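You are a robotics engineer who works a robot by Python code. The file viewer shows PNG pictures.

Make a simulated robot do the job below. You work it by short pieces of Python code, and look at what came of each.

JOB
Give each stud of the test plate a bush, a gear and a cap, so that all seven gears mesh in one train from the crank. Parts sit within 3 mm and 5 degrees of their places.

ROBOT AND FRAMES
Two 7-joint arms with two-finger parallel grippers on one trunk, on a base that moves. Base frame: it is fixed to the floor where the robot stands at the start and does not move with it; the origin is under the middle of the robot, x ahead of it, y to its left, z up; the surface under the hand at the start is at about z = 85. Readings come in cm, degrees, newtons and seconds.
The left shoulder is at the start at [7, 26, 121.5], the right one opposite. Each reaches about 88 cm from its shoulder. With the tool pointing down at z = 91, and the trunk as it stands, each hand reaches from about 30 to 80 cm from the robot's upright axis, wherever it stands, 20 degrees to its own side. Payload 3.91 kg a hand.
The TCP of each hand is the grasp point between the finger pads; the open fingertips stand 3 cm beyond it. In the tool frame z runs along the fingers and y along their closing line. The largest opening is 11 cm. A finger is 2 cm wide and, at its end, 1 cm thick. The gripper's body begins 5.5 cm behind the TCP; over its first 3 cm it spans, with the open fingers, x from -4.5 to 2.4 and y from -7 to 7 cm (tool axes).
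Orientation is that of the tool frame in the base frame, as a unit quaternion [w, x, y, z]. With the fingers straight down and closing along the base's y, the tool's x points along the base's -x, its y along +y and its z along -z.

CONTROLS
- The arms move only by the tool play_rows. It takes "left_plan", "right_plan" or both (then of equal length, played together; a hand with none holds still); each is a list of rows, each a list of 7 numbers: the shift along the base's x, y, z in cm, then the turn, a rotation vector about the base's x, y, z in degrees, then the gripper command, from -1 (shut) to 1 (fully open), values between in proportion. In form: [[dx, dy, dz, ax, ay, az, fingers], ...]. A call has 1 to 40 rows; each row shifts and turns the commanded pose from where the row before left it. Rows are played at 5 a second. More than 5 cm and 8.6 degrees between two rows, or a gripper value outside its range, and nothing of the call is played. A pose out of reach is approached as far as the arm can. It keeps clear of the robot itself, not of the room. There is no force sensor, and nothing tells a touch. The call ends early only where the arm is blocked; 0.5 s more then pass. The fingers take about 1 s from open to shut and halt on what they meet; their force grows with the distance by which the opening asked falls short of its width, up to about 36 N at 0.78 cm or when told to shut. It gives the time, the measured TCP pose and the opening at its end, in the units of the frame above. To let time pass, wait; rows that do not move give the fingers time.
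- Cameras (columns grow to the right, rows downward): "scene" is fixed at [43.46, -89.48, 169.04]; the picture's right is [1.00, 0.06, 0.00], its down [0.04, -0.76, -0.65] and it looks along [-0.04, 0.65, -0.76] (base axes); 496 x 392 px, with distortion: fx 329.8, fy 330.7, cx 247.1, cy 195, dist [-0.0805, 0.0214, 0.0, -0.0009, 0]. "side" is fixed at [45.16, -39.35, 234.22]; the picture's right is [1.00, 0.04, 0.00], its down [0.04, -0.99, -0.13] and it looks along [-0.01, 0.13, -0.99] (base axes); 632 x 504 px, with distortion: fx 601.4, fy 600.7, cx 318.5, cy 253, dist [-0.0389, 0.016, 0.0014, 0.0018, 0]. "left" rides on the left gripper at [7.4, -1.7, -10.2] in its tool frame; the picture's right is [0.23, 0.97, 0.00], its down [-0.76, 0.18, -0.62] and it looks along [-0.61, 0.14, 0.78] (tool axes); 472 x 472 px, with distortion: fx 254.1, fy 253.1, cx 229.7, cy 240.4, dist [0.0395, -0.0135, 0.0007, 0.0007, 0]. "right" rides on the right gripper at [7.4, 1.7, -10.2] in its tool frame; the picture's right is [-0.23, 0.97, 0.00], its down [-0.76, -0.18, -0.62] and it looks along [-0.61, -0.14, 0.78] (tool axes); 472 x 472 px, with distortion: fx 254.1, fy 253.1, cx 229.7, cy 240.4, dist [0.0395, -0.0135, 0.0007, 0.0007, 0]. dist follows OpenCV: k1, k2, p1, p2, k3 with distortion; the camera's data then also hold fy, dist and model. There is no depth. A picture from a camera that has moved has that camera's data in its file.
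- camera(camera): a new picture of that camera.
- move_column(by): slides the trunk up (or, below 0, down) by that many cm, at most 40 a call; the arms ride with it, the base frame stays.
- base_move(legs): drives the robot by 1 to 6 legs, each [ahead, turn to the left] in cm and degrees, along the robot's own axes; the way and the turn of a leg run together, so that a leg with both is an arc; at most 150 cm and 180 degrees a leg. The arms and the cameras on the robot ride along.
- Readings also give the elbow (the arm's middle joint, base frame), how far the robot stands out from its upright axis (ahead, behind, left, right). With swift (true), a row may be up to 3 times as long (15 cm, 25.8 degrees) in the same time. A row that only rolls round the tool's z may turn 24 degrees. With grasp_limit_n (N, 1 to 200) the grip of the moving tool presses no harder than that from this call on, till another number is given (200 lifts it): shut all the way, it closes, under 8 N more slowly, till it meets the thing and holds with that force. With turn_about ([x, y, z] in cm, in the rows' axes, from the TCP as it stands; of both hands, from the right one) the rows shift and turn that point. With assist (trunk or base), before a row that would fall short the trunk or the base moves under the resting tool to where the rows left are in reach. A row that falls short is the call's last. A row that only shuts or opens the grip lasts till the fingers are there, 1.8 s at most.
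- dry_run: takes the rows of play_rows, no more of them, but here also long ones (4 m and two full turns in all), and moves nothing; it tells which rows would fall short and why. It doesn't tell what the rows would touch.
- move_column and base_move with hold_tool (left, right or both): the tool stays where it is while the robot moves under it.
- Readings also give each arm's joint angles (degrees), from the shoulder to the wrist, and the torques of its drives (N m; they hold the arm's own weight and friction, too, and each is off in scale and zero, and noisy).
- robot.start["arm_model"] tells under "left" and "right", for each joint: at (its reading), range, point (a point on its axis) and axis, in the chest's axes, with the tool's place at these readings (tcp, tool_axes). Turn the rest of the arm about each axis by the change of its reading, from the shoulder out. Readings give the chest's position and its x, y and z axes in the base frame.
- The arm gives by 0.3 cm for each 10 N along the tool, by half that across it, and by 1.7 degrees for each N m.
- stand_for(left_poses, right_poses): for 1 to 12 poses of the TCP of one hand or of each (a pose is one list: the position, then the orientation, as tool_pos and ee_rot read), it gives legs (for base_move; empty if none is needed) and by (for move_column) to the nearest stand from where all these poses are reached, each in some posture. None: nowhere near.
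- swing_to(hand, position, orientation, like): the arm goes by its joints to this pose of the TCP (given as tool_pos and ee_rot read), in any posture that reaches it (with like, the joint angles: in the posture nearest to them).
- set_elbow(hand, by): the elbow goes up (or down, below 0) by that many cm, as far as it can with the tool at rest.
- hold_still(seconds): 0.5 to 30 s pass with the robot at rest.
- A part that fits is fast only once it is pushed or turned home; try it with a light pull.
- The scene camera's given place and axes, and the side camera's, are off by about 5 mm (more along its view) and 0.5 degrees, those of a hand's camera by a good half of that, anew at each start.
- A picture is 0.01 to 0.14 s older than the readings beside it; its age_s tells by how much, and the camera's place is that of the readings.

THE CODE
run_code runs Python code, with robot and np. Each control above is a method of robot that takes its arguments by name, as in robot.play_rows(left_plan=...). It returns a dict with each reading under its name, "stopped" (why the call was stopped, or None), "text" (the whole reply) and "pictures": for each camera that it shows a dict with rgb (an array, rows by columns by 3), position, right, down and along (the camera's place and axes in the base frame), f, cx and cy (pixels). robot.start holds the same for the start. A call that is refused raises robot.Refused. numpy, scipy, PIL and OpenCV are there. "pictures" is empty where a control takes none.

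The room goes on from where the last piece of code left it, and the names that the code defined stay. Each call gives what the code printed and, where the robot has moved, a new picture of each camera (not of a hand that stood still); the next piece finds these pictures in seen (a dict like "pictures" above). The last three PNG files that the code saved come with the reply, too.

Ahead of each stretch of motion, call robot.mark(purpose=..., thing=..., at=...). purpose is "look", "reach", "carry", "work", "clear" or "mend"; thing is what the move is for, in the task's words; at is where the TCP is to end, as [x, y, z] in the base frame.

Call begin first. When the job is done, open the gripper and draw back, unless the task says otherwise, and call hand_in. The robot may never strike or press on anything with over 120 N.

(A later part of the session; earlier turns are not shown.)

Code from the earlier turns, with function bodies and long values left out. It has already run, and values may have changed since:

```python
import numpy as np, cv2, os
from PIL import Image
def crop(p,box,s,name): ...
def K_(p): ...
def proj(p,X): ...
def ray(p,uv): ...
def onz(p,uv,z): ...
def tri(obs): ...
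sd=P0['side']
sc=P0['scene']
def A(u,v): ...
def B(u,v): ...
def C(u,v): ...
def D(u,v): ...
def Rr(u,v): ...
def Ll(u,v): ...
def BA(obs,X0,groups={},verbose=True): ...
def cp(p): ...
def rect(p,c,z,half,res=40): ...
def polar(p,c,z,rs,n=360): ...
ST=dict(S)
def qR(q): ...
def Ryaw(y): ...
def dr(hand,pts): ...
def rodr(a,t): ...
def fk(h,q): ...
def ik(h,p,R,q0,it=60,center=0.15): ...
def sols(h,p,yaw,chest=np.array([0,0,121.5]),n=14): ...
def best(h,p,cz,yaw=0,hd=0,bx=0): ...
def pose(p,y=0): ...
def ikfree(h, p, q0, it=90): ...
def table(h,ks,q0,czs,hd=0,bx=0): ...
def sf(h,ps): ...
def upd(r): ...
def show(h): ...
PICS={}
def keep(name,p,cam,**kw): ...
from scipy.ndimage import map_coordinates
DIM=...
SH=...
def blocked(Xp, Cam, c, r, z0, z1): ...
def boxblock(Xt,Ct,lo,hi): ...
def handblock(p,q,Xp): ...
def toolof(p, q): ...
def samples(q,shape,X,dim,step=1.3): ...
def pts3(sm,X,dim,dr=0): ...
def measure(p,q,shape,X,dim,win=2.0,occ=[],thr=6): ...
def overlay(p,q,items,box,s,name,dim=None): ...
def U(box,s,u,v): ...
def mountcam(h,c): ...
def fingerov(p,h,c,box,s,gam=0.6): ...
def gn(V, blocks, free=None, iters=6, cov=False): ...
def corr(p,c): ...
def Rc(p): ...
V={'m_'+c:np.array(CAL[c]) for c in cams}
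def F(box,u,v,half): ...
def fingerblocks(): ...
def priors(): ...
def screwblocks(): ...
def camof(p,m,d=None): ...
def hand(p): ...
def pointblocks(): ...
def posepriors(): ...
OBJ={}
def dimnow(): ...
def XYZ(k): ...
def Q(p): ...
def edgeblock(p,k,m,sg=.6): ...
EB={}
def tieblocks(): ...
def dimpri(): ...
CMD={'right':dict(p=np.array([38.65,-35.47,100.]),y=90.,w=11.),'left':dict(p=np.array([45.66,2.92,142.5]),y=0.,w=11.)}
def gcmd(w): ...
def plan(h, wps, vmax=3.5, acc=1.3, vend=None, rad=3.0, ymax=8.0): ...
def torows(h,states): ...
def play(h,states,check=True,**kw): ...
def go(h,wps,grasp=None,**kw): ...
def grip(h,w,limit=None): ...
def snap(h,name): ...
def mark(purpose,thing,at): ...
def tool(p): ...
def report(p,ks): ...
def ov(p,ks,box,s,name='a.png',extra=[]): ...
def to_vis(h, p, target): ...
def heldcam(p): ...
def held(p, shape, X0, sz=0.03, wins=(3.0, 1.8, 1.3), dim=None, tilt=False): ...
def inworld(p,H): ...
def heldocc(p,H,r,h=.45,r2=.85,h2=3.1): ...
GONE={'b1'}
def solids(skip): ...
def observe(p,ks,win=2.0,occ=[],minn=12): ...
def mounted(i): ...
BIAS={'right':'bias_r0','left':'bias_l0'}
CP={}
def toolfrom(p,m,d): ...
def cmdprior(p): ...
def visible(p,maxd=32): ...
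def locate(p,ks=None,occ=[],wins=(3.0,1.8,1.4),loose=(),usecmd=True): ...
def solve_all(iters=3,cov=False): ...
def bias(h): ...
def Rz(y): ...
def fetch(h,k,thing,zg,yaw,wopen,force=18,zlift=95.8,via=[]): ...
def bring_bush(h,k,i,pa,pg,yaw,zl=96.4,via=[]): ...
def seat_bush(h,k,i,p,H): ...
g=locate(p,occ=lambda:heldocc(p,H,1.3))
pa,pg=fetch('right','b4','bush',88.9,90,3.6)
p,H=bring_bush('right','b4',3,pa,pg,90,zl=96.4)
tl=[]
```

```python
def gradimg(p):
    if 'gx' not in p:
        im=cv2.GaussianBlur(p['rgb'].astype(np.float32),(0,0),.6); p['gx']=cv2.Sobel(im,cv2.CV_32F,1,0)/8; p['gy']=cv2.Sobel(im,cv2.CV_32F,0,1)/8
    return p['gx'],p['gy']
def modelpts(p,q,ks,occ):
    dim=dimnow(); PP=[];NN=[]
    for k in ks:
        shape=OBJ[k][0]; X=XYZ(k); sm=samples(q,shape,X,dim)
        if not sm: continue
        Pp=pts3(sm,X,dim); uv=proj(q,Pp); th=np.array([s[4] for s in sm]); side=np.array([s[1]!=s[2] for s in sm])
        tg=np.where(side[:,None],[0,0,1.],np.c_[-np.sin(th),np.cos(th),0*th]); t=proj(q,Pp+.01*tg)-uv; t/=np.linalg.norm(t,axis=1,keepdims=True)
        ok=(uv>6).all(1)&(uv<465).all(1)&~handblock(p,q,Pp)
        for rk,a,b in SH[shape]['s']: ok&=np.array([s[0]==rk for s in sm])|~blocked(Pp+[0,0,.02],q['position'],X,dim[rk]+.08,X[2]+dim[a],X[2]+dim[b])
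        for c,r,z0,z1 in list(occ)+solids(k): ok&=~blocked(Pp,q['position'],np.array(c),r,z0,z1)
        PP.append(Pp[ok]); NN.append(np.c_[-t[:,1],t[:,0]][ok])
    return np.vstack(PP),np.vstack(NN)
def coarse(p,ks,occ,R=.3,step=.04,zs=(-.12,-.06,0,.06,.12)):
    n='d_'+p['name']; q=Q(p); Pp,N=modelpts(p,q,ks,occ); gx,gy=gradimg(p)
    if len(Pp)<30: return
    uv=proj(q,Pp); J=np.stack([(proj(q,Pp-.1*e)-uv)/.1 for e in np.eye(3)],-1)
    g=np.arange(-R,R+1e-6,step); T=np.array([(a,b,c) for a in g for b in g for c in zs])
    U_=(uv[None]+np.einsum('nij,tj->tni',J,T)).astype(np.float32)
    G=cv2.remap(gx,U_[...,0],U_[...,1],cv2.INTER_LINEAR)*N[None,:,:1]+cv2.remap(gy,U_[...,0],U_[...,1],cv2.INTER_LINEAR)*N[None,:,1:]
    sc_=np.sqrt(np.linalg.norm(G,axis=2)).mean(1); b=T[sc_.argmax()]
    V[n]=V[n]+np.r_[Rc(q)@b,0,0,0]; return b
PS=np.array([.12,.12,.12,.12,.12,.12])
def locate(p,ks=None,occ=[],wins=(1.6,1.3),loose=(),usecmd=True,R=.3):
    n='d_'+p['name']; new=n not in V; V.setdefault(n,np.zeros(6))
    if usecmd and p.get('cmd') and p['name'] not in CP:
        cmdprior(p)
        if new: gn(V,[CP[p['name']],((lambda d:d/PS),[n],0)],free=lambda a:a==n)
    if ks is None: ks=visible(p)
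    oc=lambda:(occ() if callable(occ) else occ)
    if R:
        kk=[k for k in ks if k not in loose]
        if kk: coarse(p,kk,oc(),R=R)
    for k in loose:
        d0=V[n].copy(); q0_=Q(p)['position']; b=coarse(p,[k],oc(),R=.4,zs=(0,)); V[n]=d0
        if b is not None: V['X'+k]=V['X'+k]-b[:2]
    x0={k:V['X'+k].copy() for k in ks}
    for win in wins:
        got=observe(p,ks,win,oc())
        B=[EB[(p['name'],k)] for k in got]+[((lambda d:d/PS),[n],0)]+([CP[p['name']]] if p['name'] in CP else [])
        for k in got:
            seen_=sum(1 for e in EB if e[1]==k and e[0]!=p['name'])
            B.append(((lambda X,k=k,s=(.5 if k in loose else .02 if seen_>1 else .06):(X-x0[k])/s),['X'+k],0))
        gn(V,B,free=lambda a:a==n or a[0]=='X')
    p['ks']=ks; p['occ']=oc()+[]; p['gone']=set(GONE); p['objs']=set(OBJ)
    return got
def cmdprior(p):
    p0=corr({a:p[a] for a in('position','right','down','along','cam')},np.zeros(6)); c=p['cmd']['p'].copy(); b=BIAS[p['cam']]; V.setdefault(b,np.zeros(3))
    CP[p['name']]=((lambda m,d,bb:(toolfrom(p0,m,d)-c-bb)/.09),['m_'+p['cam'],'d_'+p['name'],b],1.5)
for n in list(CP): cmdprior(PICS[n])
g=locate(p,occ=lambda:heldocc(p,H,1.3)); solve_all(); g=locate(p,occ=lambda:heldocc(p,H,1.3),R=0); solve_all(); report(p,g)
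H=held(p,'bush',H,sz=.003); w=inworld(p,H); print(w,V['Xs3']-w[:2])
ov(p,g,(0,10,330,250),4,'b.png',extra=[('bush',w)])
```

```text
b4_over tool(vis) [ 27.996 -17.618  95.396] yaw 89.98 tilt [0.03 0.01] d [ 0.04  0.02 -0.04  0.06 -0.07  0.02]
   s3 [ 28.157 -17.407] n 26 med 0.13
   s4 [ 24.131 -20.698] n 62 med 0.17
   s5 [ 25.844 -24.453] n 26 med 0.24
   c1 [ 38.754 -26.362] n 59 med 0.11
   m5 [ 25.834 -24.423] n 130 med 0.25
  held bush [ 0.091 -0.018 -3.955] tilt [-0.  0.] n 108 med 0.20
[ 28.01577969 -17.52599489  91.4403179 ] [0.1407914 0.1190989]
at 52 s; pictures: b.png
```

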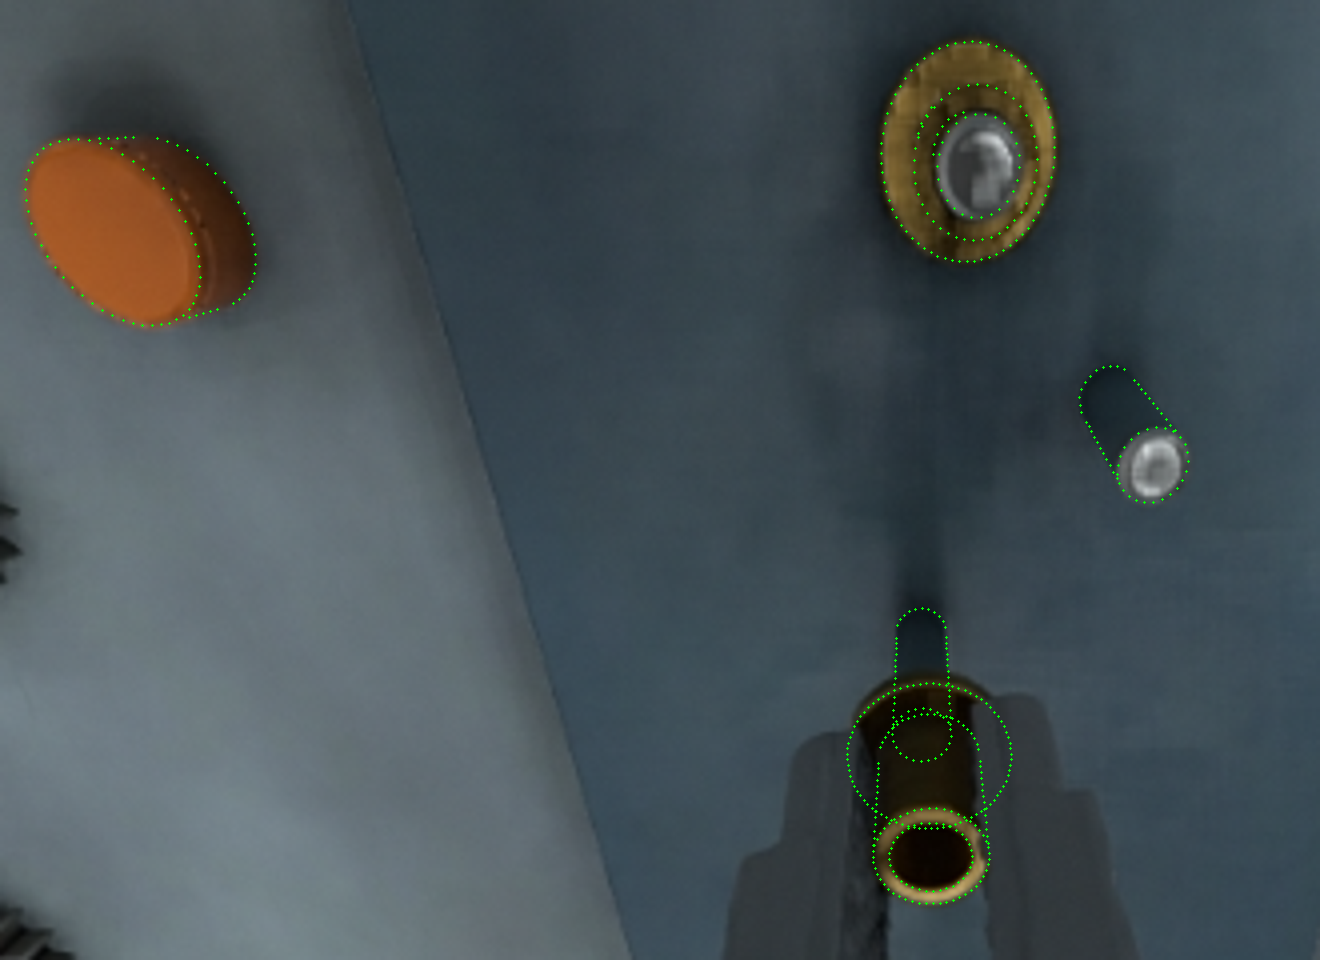

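```python
seat_bush('right','b4',3,p,H)
crop(PICS['up_scene'],(200,110,260,190),10,'a.png'); crop(PICS['sw_side'],(240,150,300,215),10,'b.png')
```

```text
right t 53.3 pos [28.29, -17.5, 94.07] yaw 90.08 tilt [-0.08  0.08] w 1.5 q [70.2, 20.3, -122.2, 126.0, -67.7, -37.6, 103.5] chest [0.07, -0.1, 141.87] stop None
   cmd [ 28.31 -17.45  94.08  90.     0.  ] err [-0.02 -0.05 -0.01] rows 6
  held bush [ 0.087 -0.017 -3.956] tilt [-0. -0.] n 109 med 0.19
b4_in tool(vis) [ 28.177 -17.446  94.091] yaw 90.03 tilt [-0.01  0.18] d [-0.02 -0.04 -0.04 -0.06  0.04  0.06]
  in: base [ 28.193 -17.346  90.136] diff [-0.032 -0.057] lag 0.02 shift [-0.004  0.001 -0.   ]
right t 54.7 pos [28.19, -17.48, 90.46] yaw 90.08 tilt [-0.16  0.16] w 1.5 q [65.5, 21.5, -122.1, 119.3, -63.3, -39.5, 94.8] chest [0.02, -0.09, 141.88] stop None
   cmd [ 28.3  -17.48  90.45  90.     0.  ] err [-0.11  0.    0.01] rows 5
right t 55.6 pos [28.35, -17.54, 90.35] yaw 90.08 tilt [-0.16 -0.  ] w 3.0 q [65.5, 21.6, -122.1, 119.2, -63.2, -39.4, 94.6] chest [0.06, -0.09, 141.88] stop None
   cmd [ 28.3  -17.48  90.45  90.     3.  ] err [ 0.05 -0.06 -0.1 ] rows 1
b4_rel tool(vis) [ 28.268 -17.469  90.412] yaw 89.98 tilt [0.06 0.13] d [ 0.02 -0.04  0.1  -0.09 -0.22  0.02]
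   s2 [ 27.244 -11.867] n 15 med 0.09
   s3 [ 28.152 -17.399] n 35 med 0.39
   s4 [ 24.115 -20.703] n 94 med 0.13
   s5 [ 25.857 -24.456] n 38 med 0.46
   m5 [ 25.824 -24.414] n 163 med 0.34
   m3 [ 28.169 -17.373] n 157 med 0.31
at 56 s; pictures: scene, right, side, c.png, a.png, b.png
```

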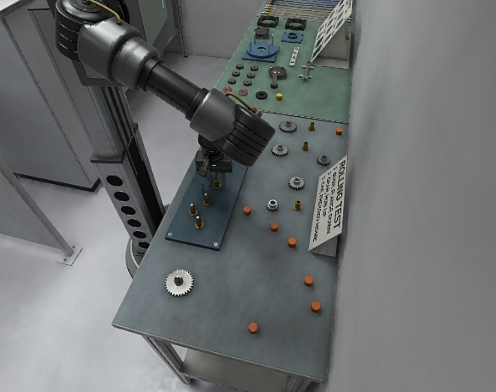

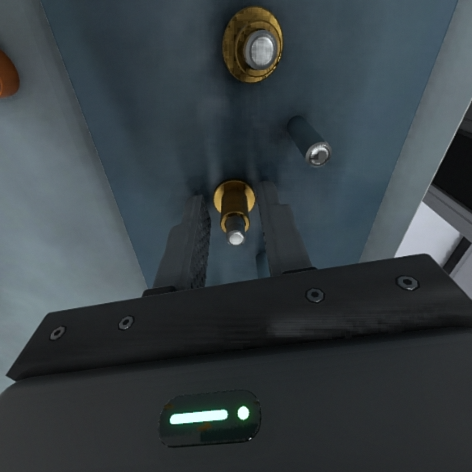

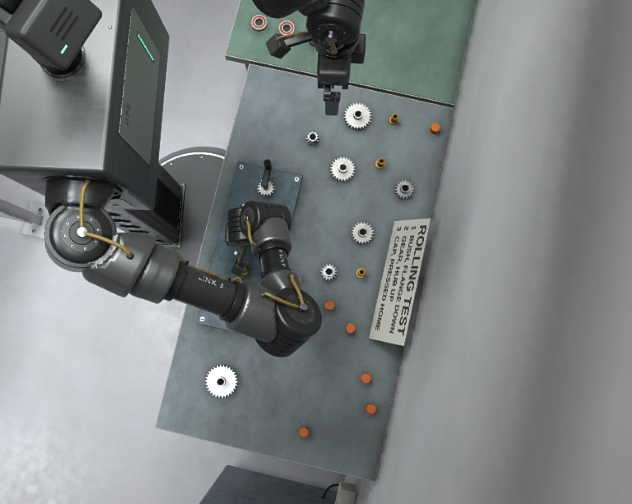

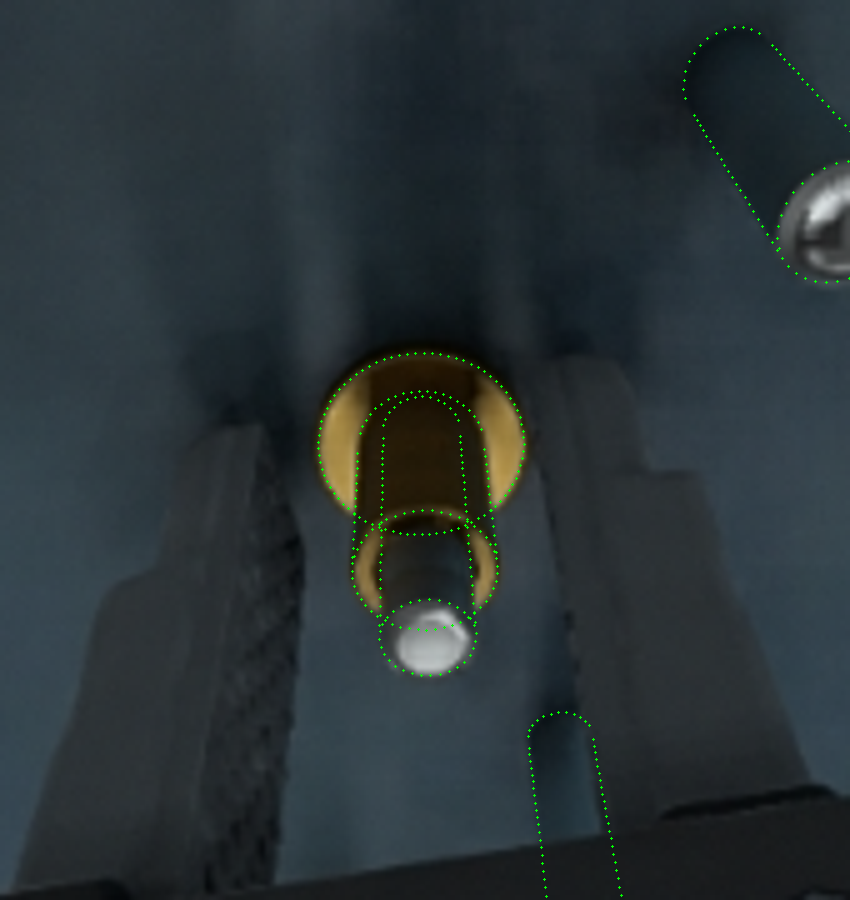

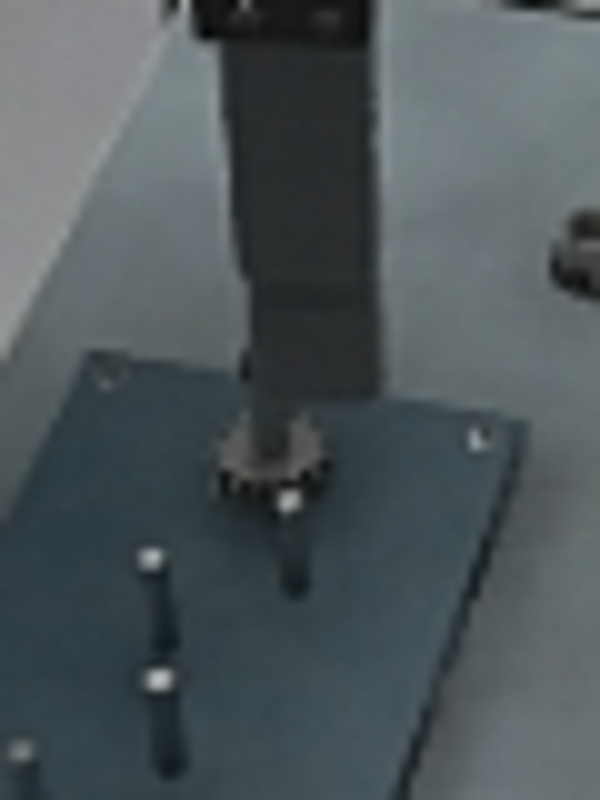

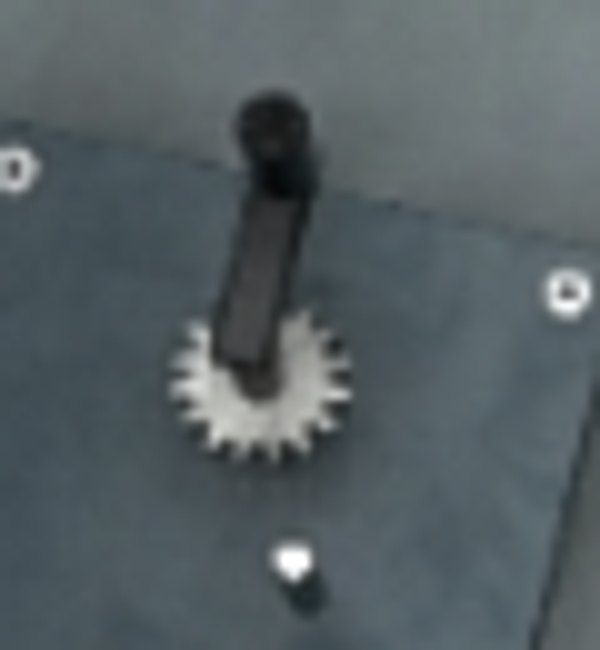

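```python
SD=corr(sd,V['m_side']); SC=corr(sc,V['m_scene'])
Xh,e=tri([(SD,U((240,150),10,274,128)),(SC,(229.3,129.5))]); print('handle top',Xh,e)
print('s1',tri([(SD,U((240,150),10,292,559)),(SC,U((200,110),10,290,499))]))
print('crank gear',tri([(SD,U((240,150),10,260,382)),(SC,U((200,110),10,272,455))]))
Xc=tri([(SD,U((240,150),10,260,382)),(SC,U((200,110),10,272,455))])[0]
for z in(91,92,93,94): print(z,onz(SD,U((240,150),10,242,345),z))
V['Xs1']=tri([(SD,U((240,150),10,292,559)),(SC,U((200,110),10,290,499))])[0][:2]+(V['Xs2']-V['Ps2'][:2])
pa,pg=fetch('right','b5','bush',88.9,90,3.6)
p,H=bring_bush('right','b5',1,pa,pg,90,zl=96.4)
```

```text
handle top [31.12982445  0.33893804 96.27984977] [array([ 0.5, -0. ]), array([-0.3, -0. ])]
s1 (array([31.54242643, -8.88800415, 90.87019123]), [array([ 0.1, -0. ]), array([-0.1, -0. ])])
crank gear (array([30.24814364, -3.84926445, 88.14464669]), [array([ 0.2, -0. ]), array([-0.1, -0. ])])
91 [[30.00834528 -3.63994886 91.        ]]
92 [[30.11438642 -3.8898573  92.        ]]
93 [[30.22042757 -4.13976574 93.        ]]
94 [[30.32646871 -4.38967418 94.        ]]
right t 59.1 pos [54.66, -23.95, 88.86] yaw 90.16 tilt [-0.16 -0.  ] w 3.56 q [72.6, 20.7, -117.7, 67.7, -52.9, -3.1, 49.9] chest [0.07, -0.09, 141.85] stop None
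   cmd [ 54.7  -23.81  88.83  90.     3.6 ] err [-0.04 -0.14  0.03] rows 14
b5_at tool(vis) [ 54.573 -23.762  88.872] yaw 90.28 tilt [0.01 0.04] d [-0.1   0.05  0.01 -0.01 -0.06 -0.03]
   b5 [ 54.814 -23.663] n 225 med 0.30
   part-tool [0.24 0.1 ]
right t 60.5 pos [54.65, -23.99, 88.88] yaw 90.16 tilt [-0.16 -0.  ] w 1.53 q [72.7, 20.9, -117.6, 67.9, -53.0, -3.1, 49.9] chest [0.09, -0.1, 141.85] stop None
   cmd [ 54.7  -23.81  88.83  90.     0.  ] err [-0.05 -0.18  0.05] rows 1
  held bush [ 0.134 -0.023 -3.934] tilt [0. 0.] n 100 med 0.28
right t 63.4 pos [31.45, -9.13, 95.3] yaw 90.08 tilt [-0.16 -0.  ] w 1.52 q [74.6, 6.8, -120.2, 117.0, -67.6, -27.7, 108.6] chest [0.07, -0.11, 141.98] stop None
   cmd [31.56 -9.08 95.39 90.    0.  ] err [-0.11 -0.05 -0.09] rows 12
  held bush [ 0.161 -0.024 -3.934] tilt [-0.  0.] n 105 med 0.21
b5_over tool(vis) [31.416 -9.01  95.446] yaw 90.16 tilt [-0.19 -0.03] d [ 0.07  0.01  0.13  0.07 -0.04  0.04]
   s2 [ 27.25 -11.82] n 63 med 0.23
   s1 [31.572 -8.864] n 28 med 0.12
   scrD [23.724  1.697] n 19 med 0.41
   m3 [ 28.177 -17.383] n 85 med 0.21
  held bush [ 0.155 -0.022 -3.935] tilt [-0.  0.] n 104 med 0.21
bush base [31.425 -8.857 91.511] diff [ 0.147 -0.007]
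at 63 s; pictures: scene, right, side, a.png
```

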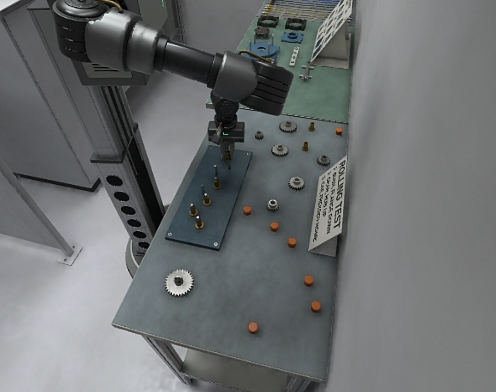

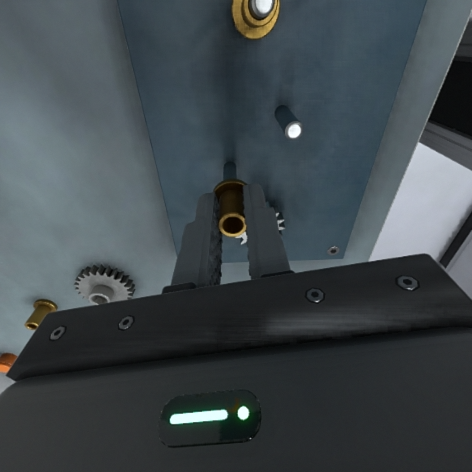

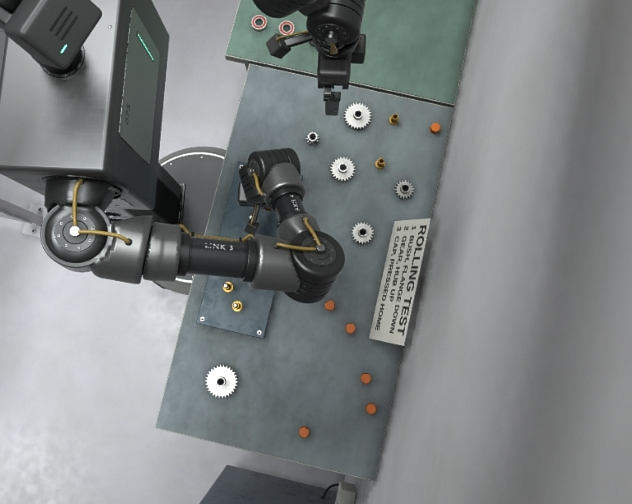

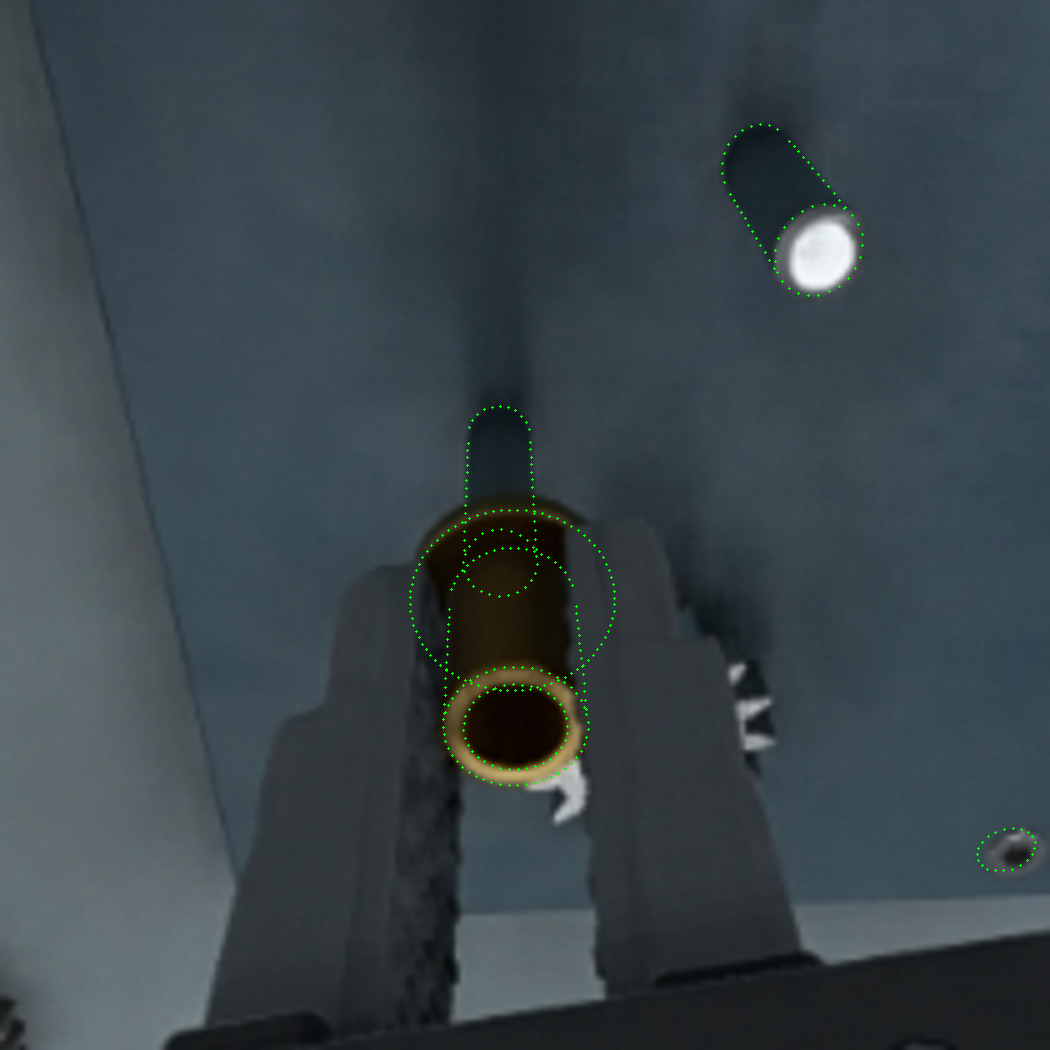

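```python
EB.pop(('b5_over','scrD'),None)
seat_bush('right','b5',1,p,H)
```

```text
right t 64.9 pos [31.63, -9.05, 93.87] yaw 90.16 tilt [-0.24  0.24] w 1.52 q [72.9, 7.4, -120.6, 114.6, -66.2, -28.6, 105.6] chest [0.07, 0.05, 141.93] stop None
   cmd [31.71 -9.09 93.99 90.    0.  ] err [-0.08  0.04 -0.12] rows 6
  held bush [ 0.152 -0.019 -3.935] tilt [-0.  0.] n 102 med 0.27
b5_in tool(vis) [31.553 -8.986 94.014] yaw 90.24 tilt [-0.17  0.18] d [ 0.06 -0.05  0.    0.08  0.03  0.03]
  in: base [31.559 -8.821 90.079] diff [-0.001 -0.05 ] lag -0.04 shift [-0.003  0.004 -0.   ]
right t 66.3 pos [31.65, -9.19, 90.37] yaw 90.16 tilt [-0.16  0.16] w 1.52 q [68.7, 7.7, -121.9, 108.6, -62.8, -30.7, 99.3] chest [0.04, 0.08, 141.93] stop None
   cmd [31.71 -9.12 90.43 90.    0.  ] err [-0.06 -0.07 -0.06] rows 5
right t 67.3 pos [31.6, -9.28, 90.4] yaw 90.16 tilt [-0.16  0.16] w 2.99 q [68.7, 7.8, -121.9, 108.6, -62.8, -30.7, 99.2] chest [0.05, 0.05, 141.93] stop None
   cmd [31.71 -9.12 90.43 90.    3.  ] err [-0.11 -0.16 -0.03] rows 1
b5_rel tool(vis) [31.604 -9.127 90.521] yaw 90.04 tilt [-0.07  0.31] d [ 0.08 -0.06 -0.08 -0.1  -0.    0.05]
   s2 [ 27.259 -11.802] n 100 med 0.24
   s1 [31.58  -8.836] n 42 med 0.41
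   m3 [ 28.19 -17.36] n 85 med 0.35
   m1 [31.607 -8.852] n 163 med 0.30
at 67 s; pictures: scene, right, side, c.png
```

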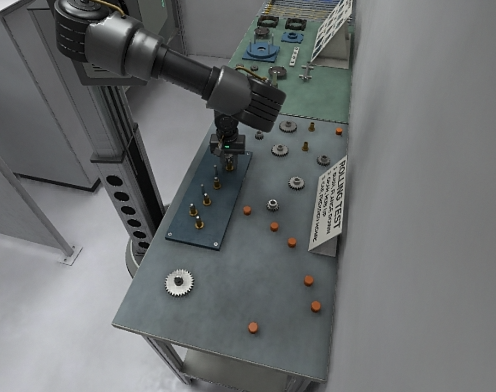

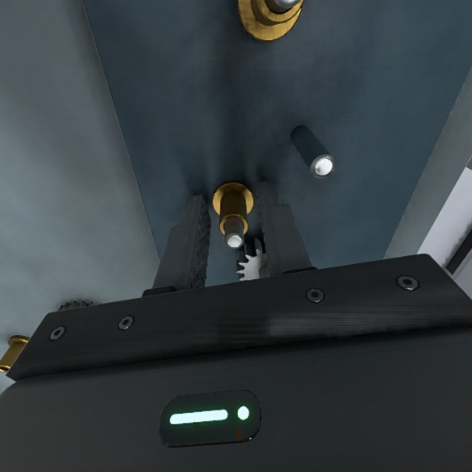

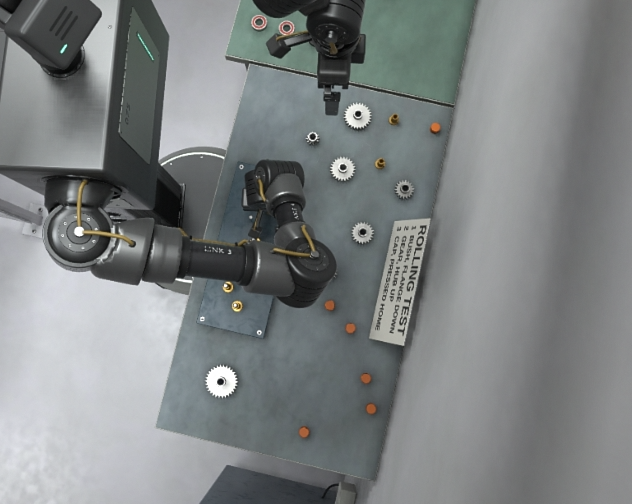

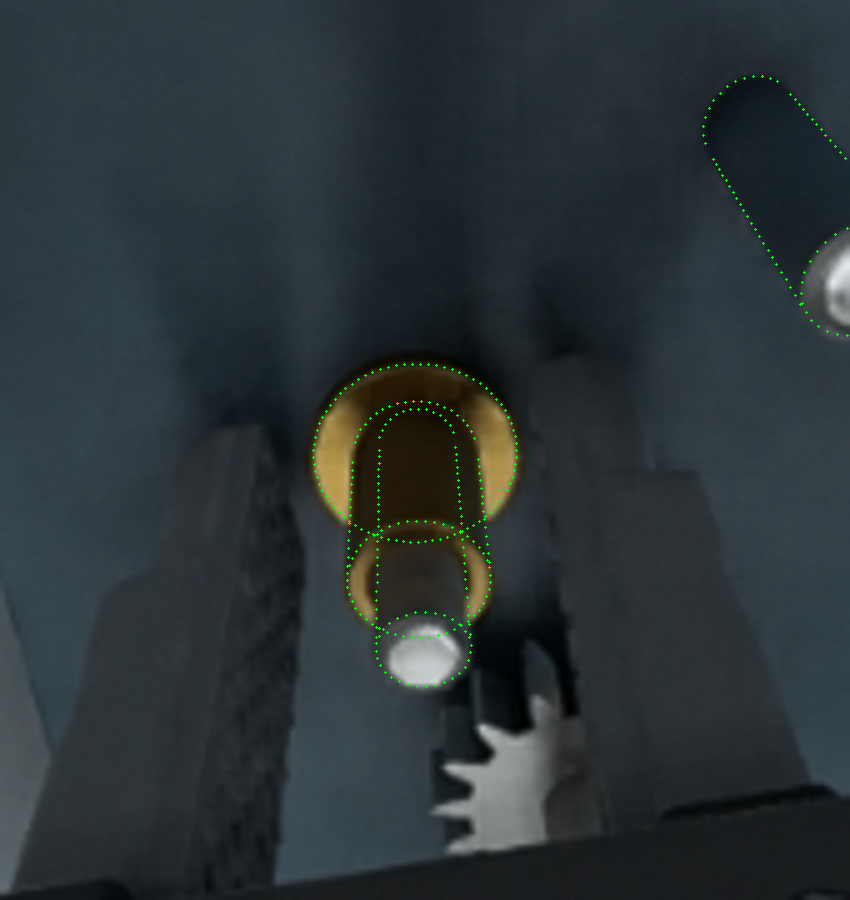

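```python
c=CMD['right']['p']
mark('clear','bush',[50.2,-25.5,103])
go('right',[([c[0],c[1],97.5],90,3.0),([50.2,-25.5,103],210,4.5)],rad=[2.0],ymax=8.4)
keep('turn0_side',robot.camera(camera='side')['pictures']['side'],'side')
mark('reach','bush',[*V['Xb6'],100])
r=upd(robot.base_move(legs=[[0,-40]])); print(r['text'])
```

```text
right t 71.7 pos [50.15, -25.63, 102.97] yaw -150.09 tilt [-0.25  0.05] w 4.52 q [94.3, 30.2, -125.4, 100.7, -56.7, -1.9, -51.3] chest [0.07, 0.03, 141.85] stop None
   cmd [ 50.2 -25.5 103.  210.    4.5] err [-0.05 -0.13 -0.03] rows 19
time_s: 74.2
left_tool_pos: [36.79, -27.28, 142.56]
left_ee_rot: [0.0, 0.345, 0.939, 0.0]
left_gripper_width: 11.03
left_joint angles: [145.1, 1.4, -118.6, 96.7, -55.6, 51.7, -172.7]
left_joint torques: [15.04, 6.34, 6.21, -7.19, 0.14, 0.18, -0.07]
left_elbow: [38.62, -1.25, 171.9]
right_tool_pos: [21.57, -51.97, 102.96]
right_ee_rot: [-0.002, 0.996, -0.091, -0.002]
right_gripper_width: 4.52
right_joint angles: [94.3, 30.3, -125.3, 100.8, -56.7, -2.0, -51.2]
right_joint torques: [20.03, -0.9, 6.85, 0.96, -0.07, -0.03, -0.01]
right_elbow: [3.36, -59.4, 142.44]
trunk travel left (down, up): [-92.8, 1.2]
robot x, y, heading: [0.46, 0.14, -40.3]
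stands out: [59.9, 28.4, 33.1, 50.8]
chest position: [0.11, 0.18, 141.78]
chest axes: [[0.7615, -0.6482, -0.0003], [0.6482, 0.7615, -0.0008], [0.0008, 0.0005, 1.0]]
at 74 s; pictures: scene, right, left, side
```

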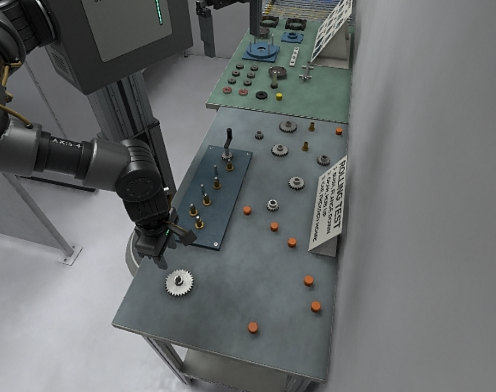

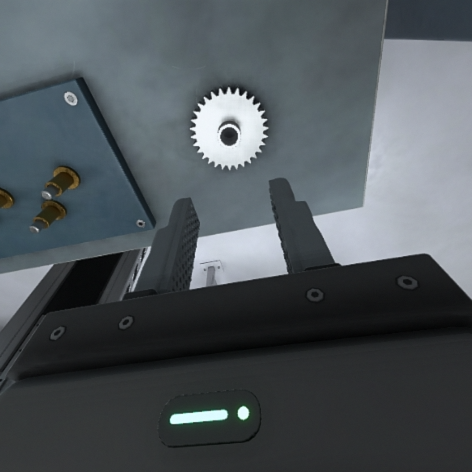

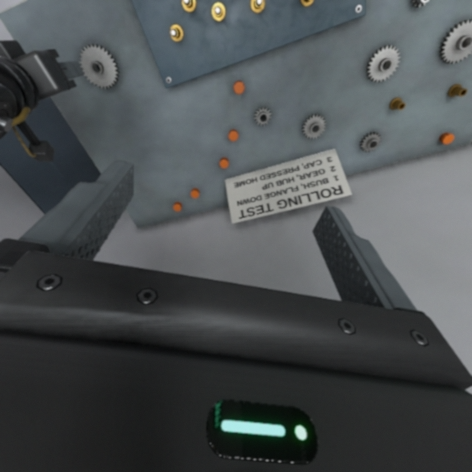

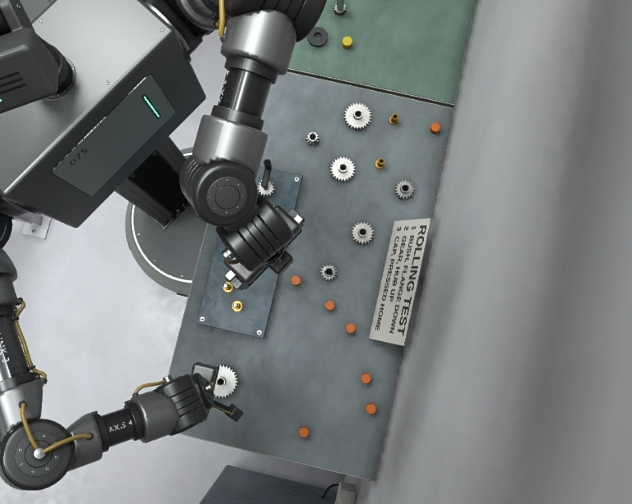

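```python
CMD['right']=dict(p=np.array(ST['right_tool_pos']),y=169.6,w=4.5); CMD['left']=dict(p=np.array(ST['left_tool_pos']),y=-40.35,w=11.)
BIAS.update(right='bias_r1',left='bias_l1'); V['bias_r1']=np.zeros(3); V['bias_l1']=np.zeros(3)
for c in seen: keep('tn_'+c,seen[c],c)
p=PICS['tn_right']; p['cmd']=dict(CMD['right'])
g=locate(p,R=.5); solve_all(); report(p,g); print(V['bias_r1'])
ov(p,g,(0,70,170,250),6,'a.png')
crop(p,(180,78,280,180),11,'b.png')
crop(PICS['b1_in'],(20,255,95,320),12,'c.png')
```

```text
tn_right tool(vis) [ 21.681 -51.822 103.144] yaw 169.61 tilt [-0.1   0.17] d [ 0.02 -0.1  -0.07  0.06 -0.01  0.03]
   scrB [ 30.482 -39.469] n 21 med 0.13
[0.11072249 0.14793033 0.18403686]
at 74 s; pictures: a.png, b.png, c.png
```

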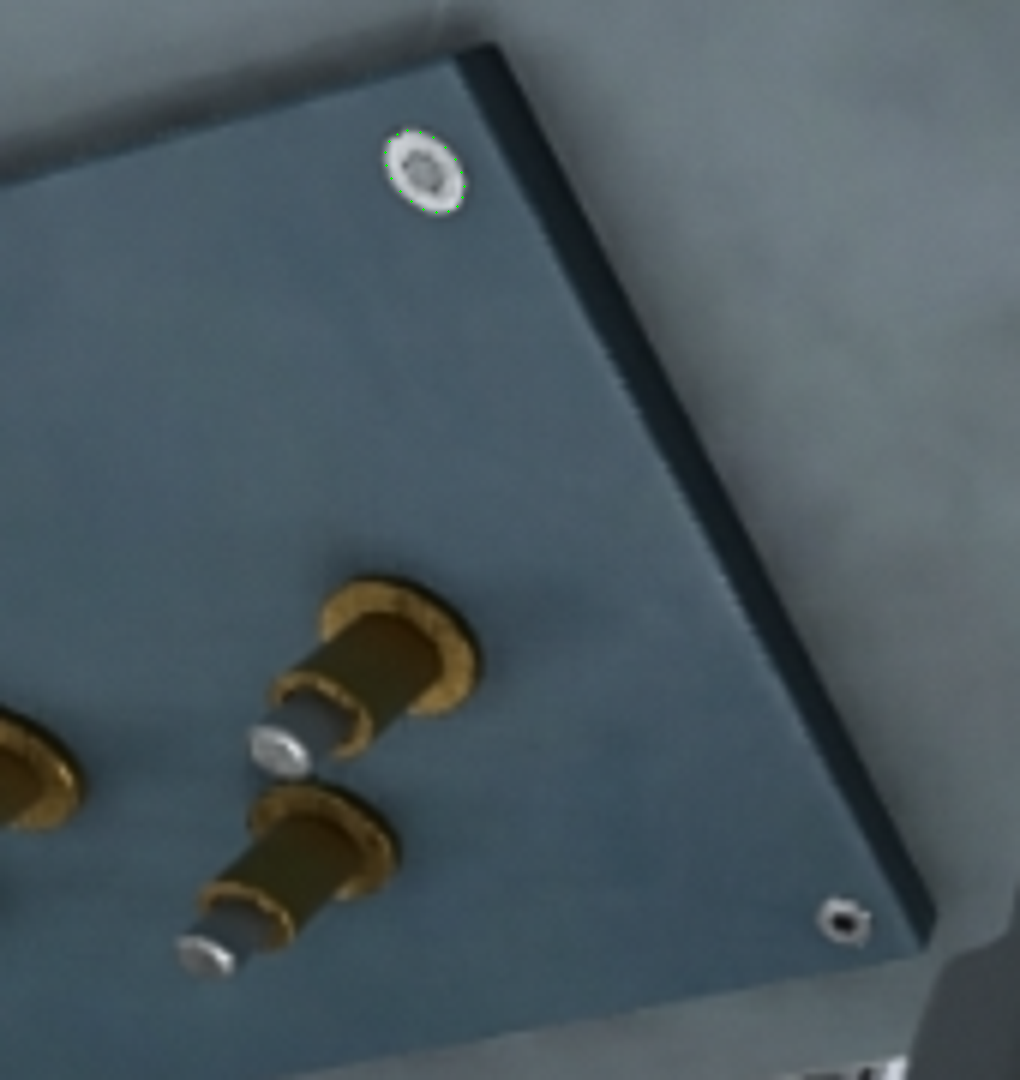

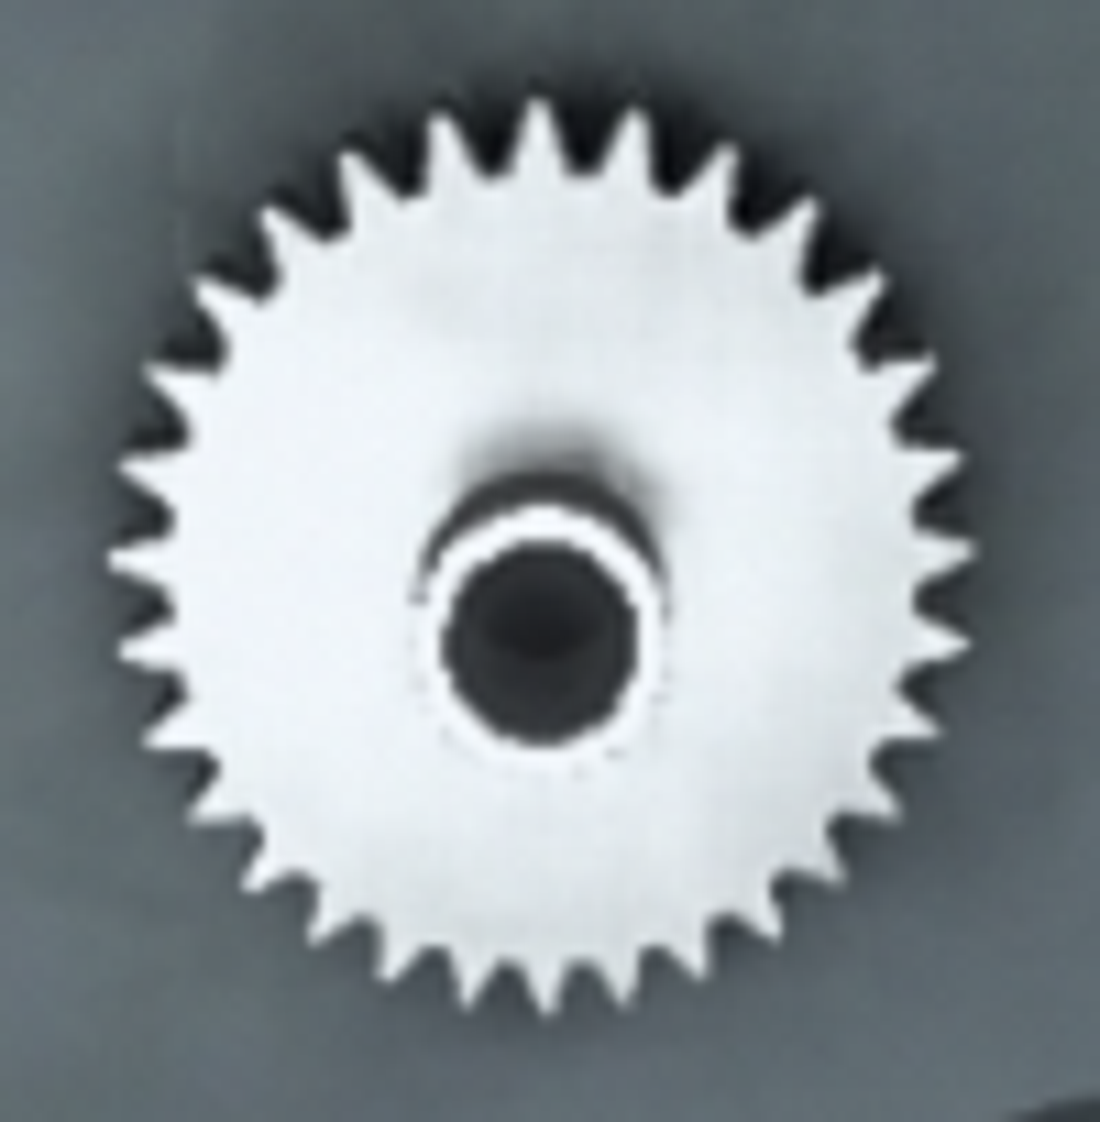

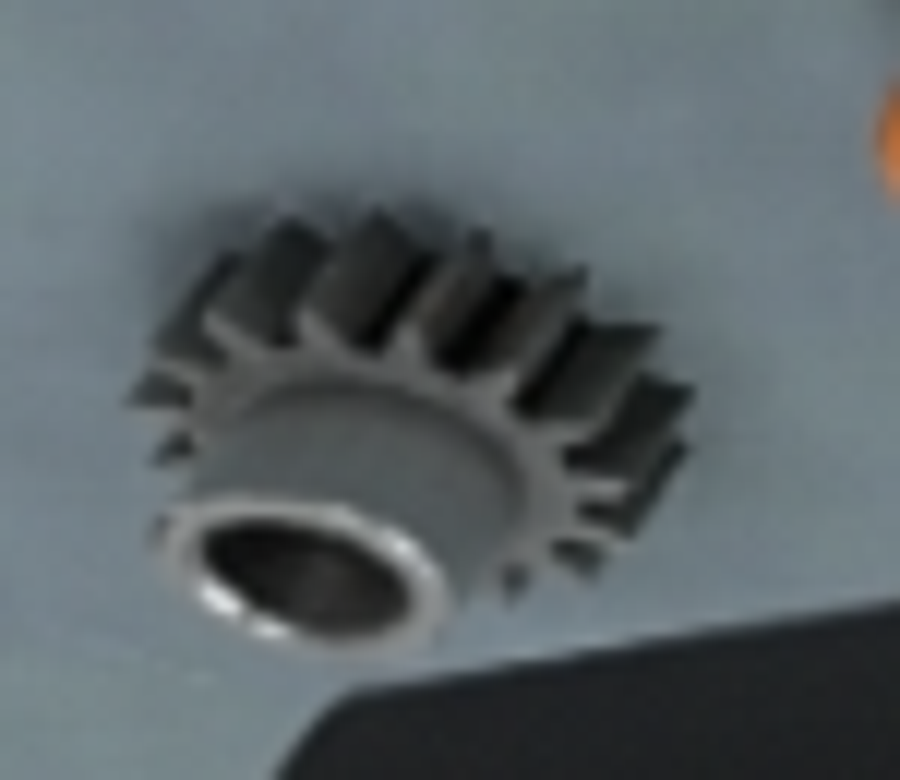

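```python
NT=dict(gA=27,gB=12,gC=24,gD=18,gE=21,gF=15,gG=30,crank=16)
for k,v in dict(t0=.14,tk=.36,gH=1.2,hR=1.15,hI=.87,hH=2.45).items(): DIM[k]=v; V['D'+k]=np.array([v])
SH['hub']=dict(e=[('hR','hH','top'),('hI','hH','top'),('hR','gH','near'),('hR',('gH','hH'),'side')],s=[('hR','gH','hH')])
def teeth(N,X,ph,t0,tk,gH,A,S_,I):
    th=np.radians(ph)+I*2*np.pi/N; r=N*.125+A; t=S_*(t0-tk*A)
    return np.c_[X[0]+r*np.cos(th)-t*np.sin(th),X[1]+r*np.sin(th)+t*np.cos(th),np.full(len(th),X[2]+gH)]
def tgrid(N,As=(-.15,-.05,.05,.14)):
    I,S_,A=[a.ravel() for a in np.meshgrid(np.arange(N),[-1,1],As,indexing='ij')]; return A,S_,I
def tvis(p,q,X,Pp,occ,dim,hub=True):
    uv=proj(q,Pp); H_,W_=p['rgb'].shape[:2]; ok=(uv[:,0]>5)&(uv[:,0]<W_-6)&(uv[:,1]>5)&(uv[:,1]<H_-6)&~handblock(p,q,Pp)
    cc=(Pp-q['position'])@Rc(q).T; ok&=(cc[:,2]>3)&(np.hypot(cc[:,0],cc[:,1])/cc[:,2]<1.4)
    if hub: ok&=~blocked(Pp+[0,0,.02],q['position'],X,dim['hR']+.08,X[2]+dim['gH'],X[2]+dim['hH'])
    for c,r,z0,z1 in occ: ok&=~blocked(Pp+[0,0,.03],q['position'],np.array(c),r,z0,z1)
    return ok
def phasescan(p,q,N,X,occ=[],dim=None,hub=True):
    # brightness harmonic round the pitch circle (teeth are lighter or darker than the gaps)
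    dim=dim or dimnow(); th=np.arange(N*16)*2*np.pi/(N*16); g=p['rgb'].astype(np.float32).mean(2); acc=0;tot=0
    for a in(-.12,-.04,.04):
        r=N*.125+a; Pp=np.c_[X[0]+r*np.cos(th),X[1]+r*np.sin(th),np.full(len(th),X[2]+dim['gH'])]
        ok=tvis(p,q,X,Pp,occ,dim,hub); uv=proj(q,Pp); v=map_coordinates(g,[uv[:,1],uv[:,0]],order=1,mode='nearest')
        ker=np.ones(16)/16; lo=np.convolve(np.r_[v[-16:],v,v[:16]],ker,'same')[16:-16]; okk=np.convolve(np.r_[ok[-16:],ok,ok[:16]],ker,'same')[16:-16]>.99
        acc=acc+((v-lo)*okk*np.exp(1j*N*th)).sum(); tot+=okk.sum()
    return np.degrees(np.angle(acc))/N,2*abs(acc)/max(tot,1),tot/48
def edgesearch(p,uv,n,win):
    if 'spl' not in p:
        from scipy.ndimage import spline_filter
        p['spl']=[spline_filter(p['rgb'][...,c].astype(float)) for c in range(3)]
    ss=np.arange(-win-.6,win+.61,.1); pp=uv[:,None,:]+ss[None,:,None]*n[:,None,:]
    prof=sum(map_coordinates(c,[pp[...,1],pp[...,0]],order=3,prefilter=False,mode='nearest') for c in p['spl'])/1.73
    return prof[:,:-10]-prof[:,10:],ss[5:-5]
def mteeth(p,q,N,X,ph,occ=[],win=1.3,dim=None,hub=True):
    dim=dim or dimnow(); A,S_,I=tgrid(N); f=lambda A,dt=0:teeth(N,X,ph,dim['t0']+dt,dim['tk'],dim['gH'],A,S_,I)
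    Pp=f(A); ok=tvis(p,q,X,Pp,occ,dim,hub)
    if ok.sum()<8: return None
    uv=proj(q,Pp); t=proj(q,f(A+.01))-uv; t/=np.linalg.norm(t,axis=1,keepdims=True); n=np.c_[-t[:,1],t[:,0]]; n*=np.sign(((proj(q,f(A,.01))-uv)*n).sum(1))[:,None]
    g,s2=edgesearch(p,uv,n,win); j=g.argmax(1); gm=g.max(1); ok&=(j>0)&(j<len(s2)-1)&(gm>6)
    if ok.sum()<8: return None
    return dict(A=A[ok],S=S_[ok],I=I[ok],uv=(uv+s2[j][:,None]*n)[ok],n=n[ok],w=np.clip(gm[ok]/30,.3,1))
def teethblock(p,k,m,sg=.8):
    N=NT[k.split('_')[0]]; lev=OBJ[k][1]; p0=corr({a:p[a] for a in('position','right','down','along','f','fy','cx','cy','dist')},np.zeros(6)); tn='W_'+p['name']+k; V.setdefault(tn,np.zeros(1))
    def fn(mm,d,X,T,z,t0,tk,gH,dw):
        Pp=teeth(N,[X[0],X[1],z[0]],T[0],t0[0]+dw[0],tk[0],gH[0],m['A'],m['S'],m['I'])
        return np.r_[((proj(camof(p0,mm,d),Pp)-m['uv'])*m['n']).sum(1)*m['w']/sg,dw/.03]
    return (fn,['m_'+p['cam'],'d_'+p['name'],'X'+k,'T'+k,'D'+lev,'Dt0','Dtk','DgH',tn],.8)
def gearov(im,q,N,X,ph,box,s,col=(255,0,0)):
    dim=dimnow(); A,S_,I=tgrid(N,(-.25,-.15,-.05,.05,.15,.25))
    for u in proj(q,teeth(N,X,ph,dim['t0'],dim['tk'],dim['gH'],A,S_,I)):
        if np.abs(u).max()<2000: cv2.circle(im,(int(round((u[0]-box[0]+.5)*s-.5)),int(round((u[1]-box[1]+.5)*s-.5))),1,col,-1)
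    return im
def ov(p,ks,box,s,name='a.png',extra=[],gears=[]):
    q=Q(p); im=overlay(p,q,[(OBJ[k][0],XYZ(k)) for k in ks]+extra,box,s,None,dimnow())
    for k in ks:
        if 'T'+k in V: gearov(im,q,NT[k.split('_')[0]],XYZ(k),V['T'+k][0],box,s)
    for N,X,ph in gears: gearov(im,q,N,X,ph,box,s,(255,255,0))
    if name: Image.fromarray(im).save(name)
    return im
_observe=observe
def observe(p,ks,win=2.0,occ=[],minn=12):
    got=_observe(p,ks,win,occ,minn)
    for k in ks:
        if 'T'+k in V:
            m=mteeth(p,Q(p),NT[k.split('_')[0]],XYZ(k),V['T'+k][0],list(occ)+solids(k),win=min(win,1.5),hub=k!='crank'); EB.pop((p['name'],'t'+k),None)
            if m: EB[(p['name'],'t'+k)]=teethblock(p,k,m)
    return got
p=PICS['tn_right']; g=locate(p,visible(p,45)); report(p,g)
V['XgG']=onz(Q(p),U((180,78),11,541,641),87.45)[0][:2]
V['TgG']=np.array([phasescan(p,Q(p),30,XYZ('gG'))[0]]); print(phasescan(p,Q(p),30,XYZ('gG')))
views={'gF':['sw_right','b1_in','b1_over','st_right'],'gE':['b3_over','st_right'],'gG':['tn_right']}
for k in('gF','gE'):
    print([np.round(phasescan(PICS[n],Q(PICS[n]),NT[k],XYZ(k)),1) for n in views[k]]); pp=PICS['st_right']; V['T'+k]=np.array([phasescan(pp,Q(pp),NT[k],XYZ(k))[0]])
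for win in(2,1.5,1.3):
    for k in views:
        for n in views[k]: observe(PICS[n],[k],win)
    sdv=solve_all(cov=True)
print({k:(round(v,3),round(float(sdv['D'+k][0]),3)) for k,v in dimnow().items() if k!='zero'})
ov(p,['gG'],(180,78,280,180),9,'a.png'); ov(PICS['b1_in'],['gF'],(20,255,95,320),11,'b.png'); ov(PICS['sw_right'],['gF'],(160,220,220,275),12,'c.png')
```

```text
tn_right tool(vis) [ 21.682 -51.823 103.144] yaw 169.59 tilt [-0.12  0.18] d [ 0.02 -0.11 -0.07  0.04 -0.02  0.04]
   s6 [ 22.169 -28.743] n 21 med 0.29
   s7 [ 24.761 -33.3  ] n 25 med 0.52
   scrA [ 16.321 -36.852] n 19 med 0.19
   scrB [ 30.48  -39.469] n 21 med 0.11
   m7 [ 24.763 -33.304] n 87 med 0.10
   m6 [ 22.194 -28.695] n 80 med 0.22
   m5 [ 25.832 -24.41 ] n 21 med 0.20
(np.float64(0.9337817276869192), np.float64(85.30916429961913), np.float64(30.0))
[array([-11.1,  27.8,  10.4]), array([-11.5,  23.7,   7.7]), array([-11.4,  21. ,  10.3]), array([-11.4,  36.7,  11.2])]
[array([-0.6, 29.2,  4.2]), array([-2.9, 24.6, 21. ])]
{'zt': (84.938, 0.042), 'zp': (86.492, 0.04), 'bR': (0.778, 0.001), 'bH': (3.059, 0.016), 'bI': (0.559, 0.002), 'fR': (1.267, 0.002), 'fH': (0.381, 0.016), 'cR': (1.177, 0.01), 'cRt': (1.182, 0.002), 'cH': (1.738, 0.02), 'cH2': (1.299, 0.3), 'sR': (0.482, 0.001), 'sH': (4.3, 0.3), 'sH2': (4.266, 0.015), 'wR': (0.555, 0.002), 'wH': (0.063, 0.02), 'hR': (1.141, 0.006), 'hI': (0.847, 0.007), 'hH': (2.375, 0.03), 'gH': (1.117, 0.031), 't0': (0.13, 0.013), 'tk': (0.298, 0.036)}
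at 74 s; pictures: a.png, b.png, c.png
```

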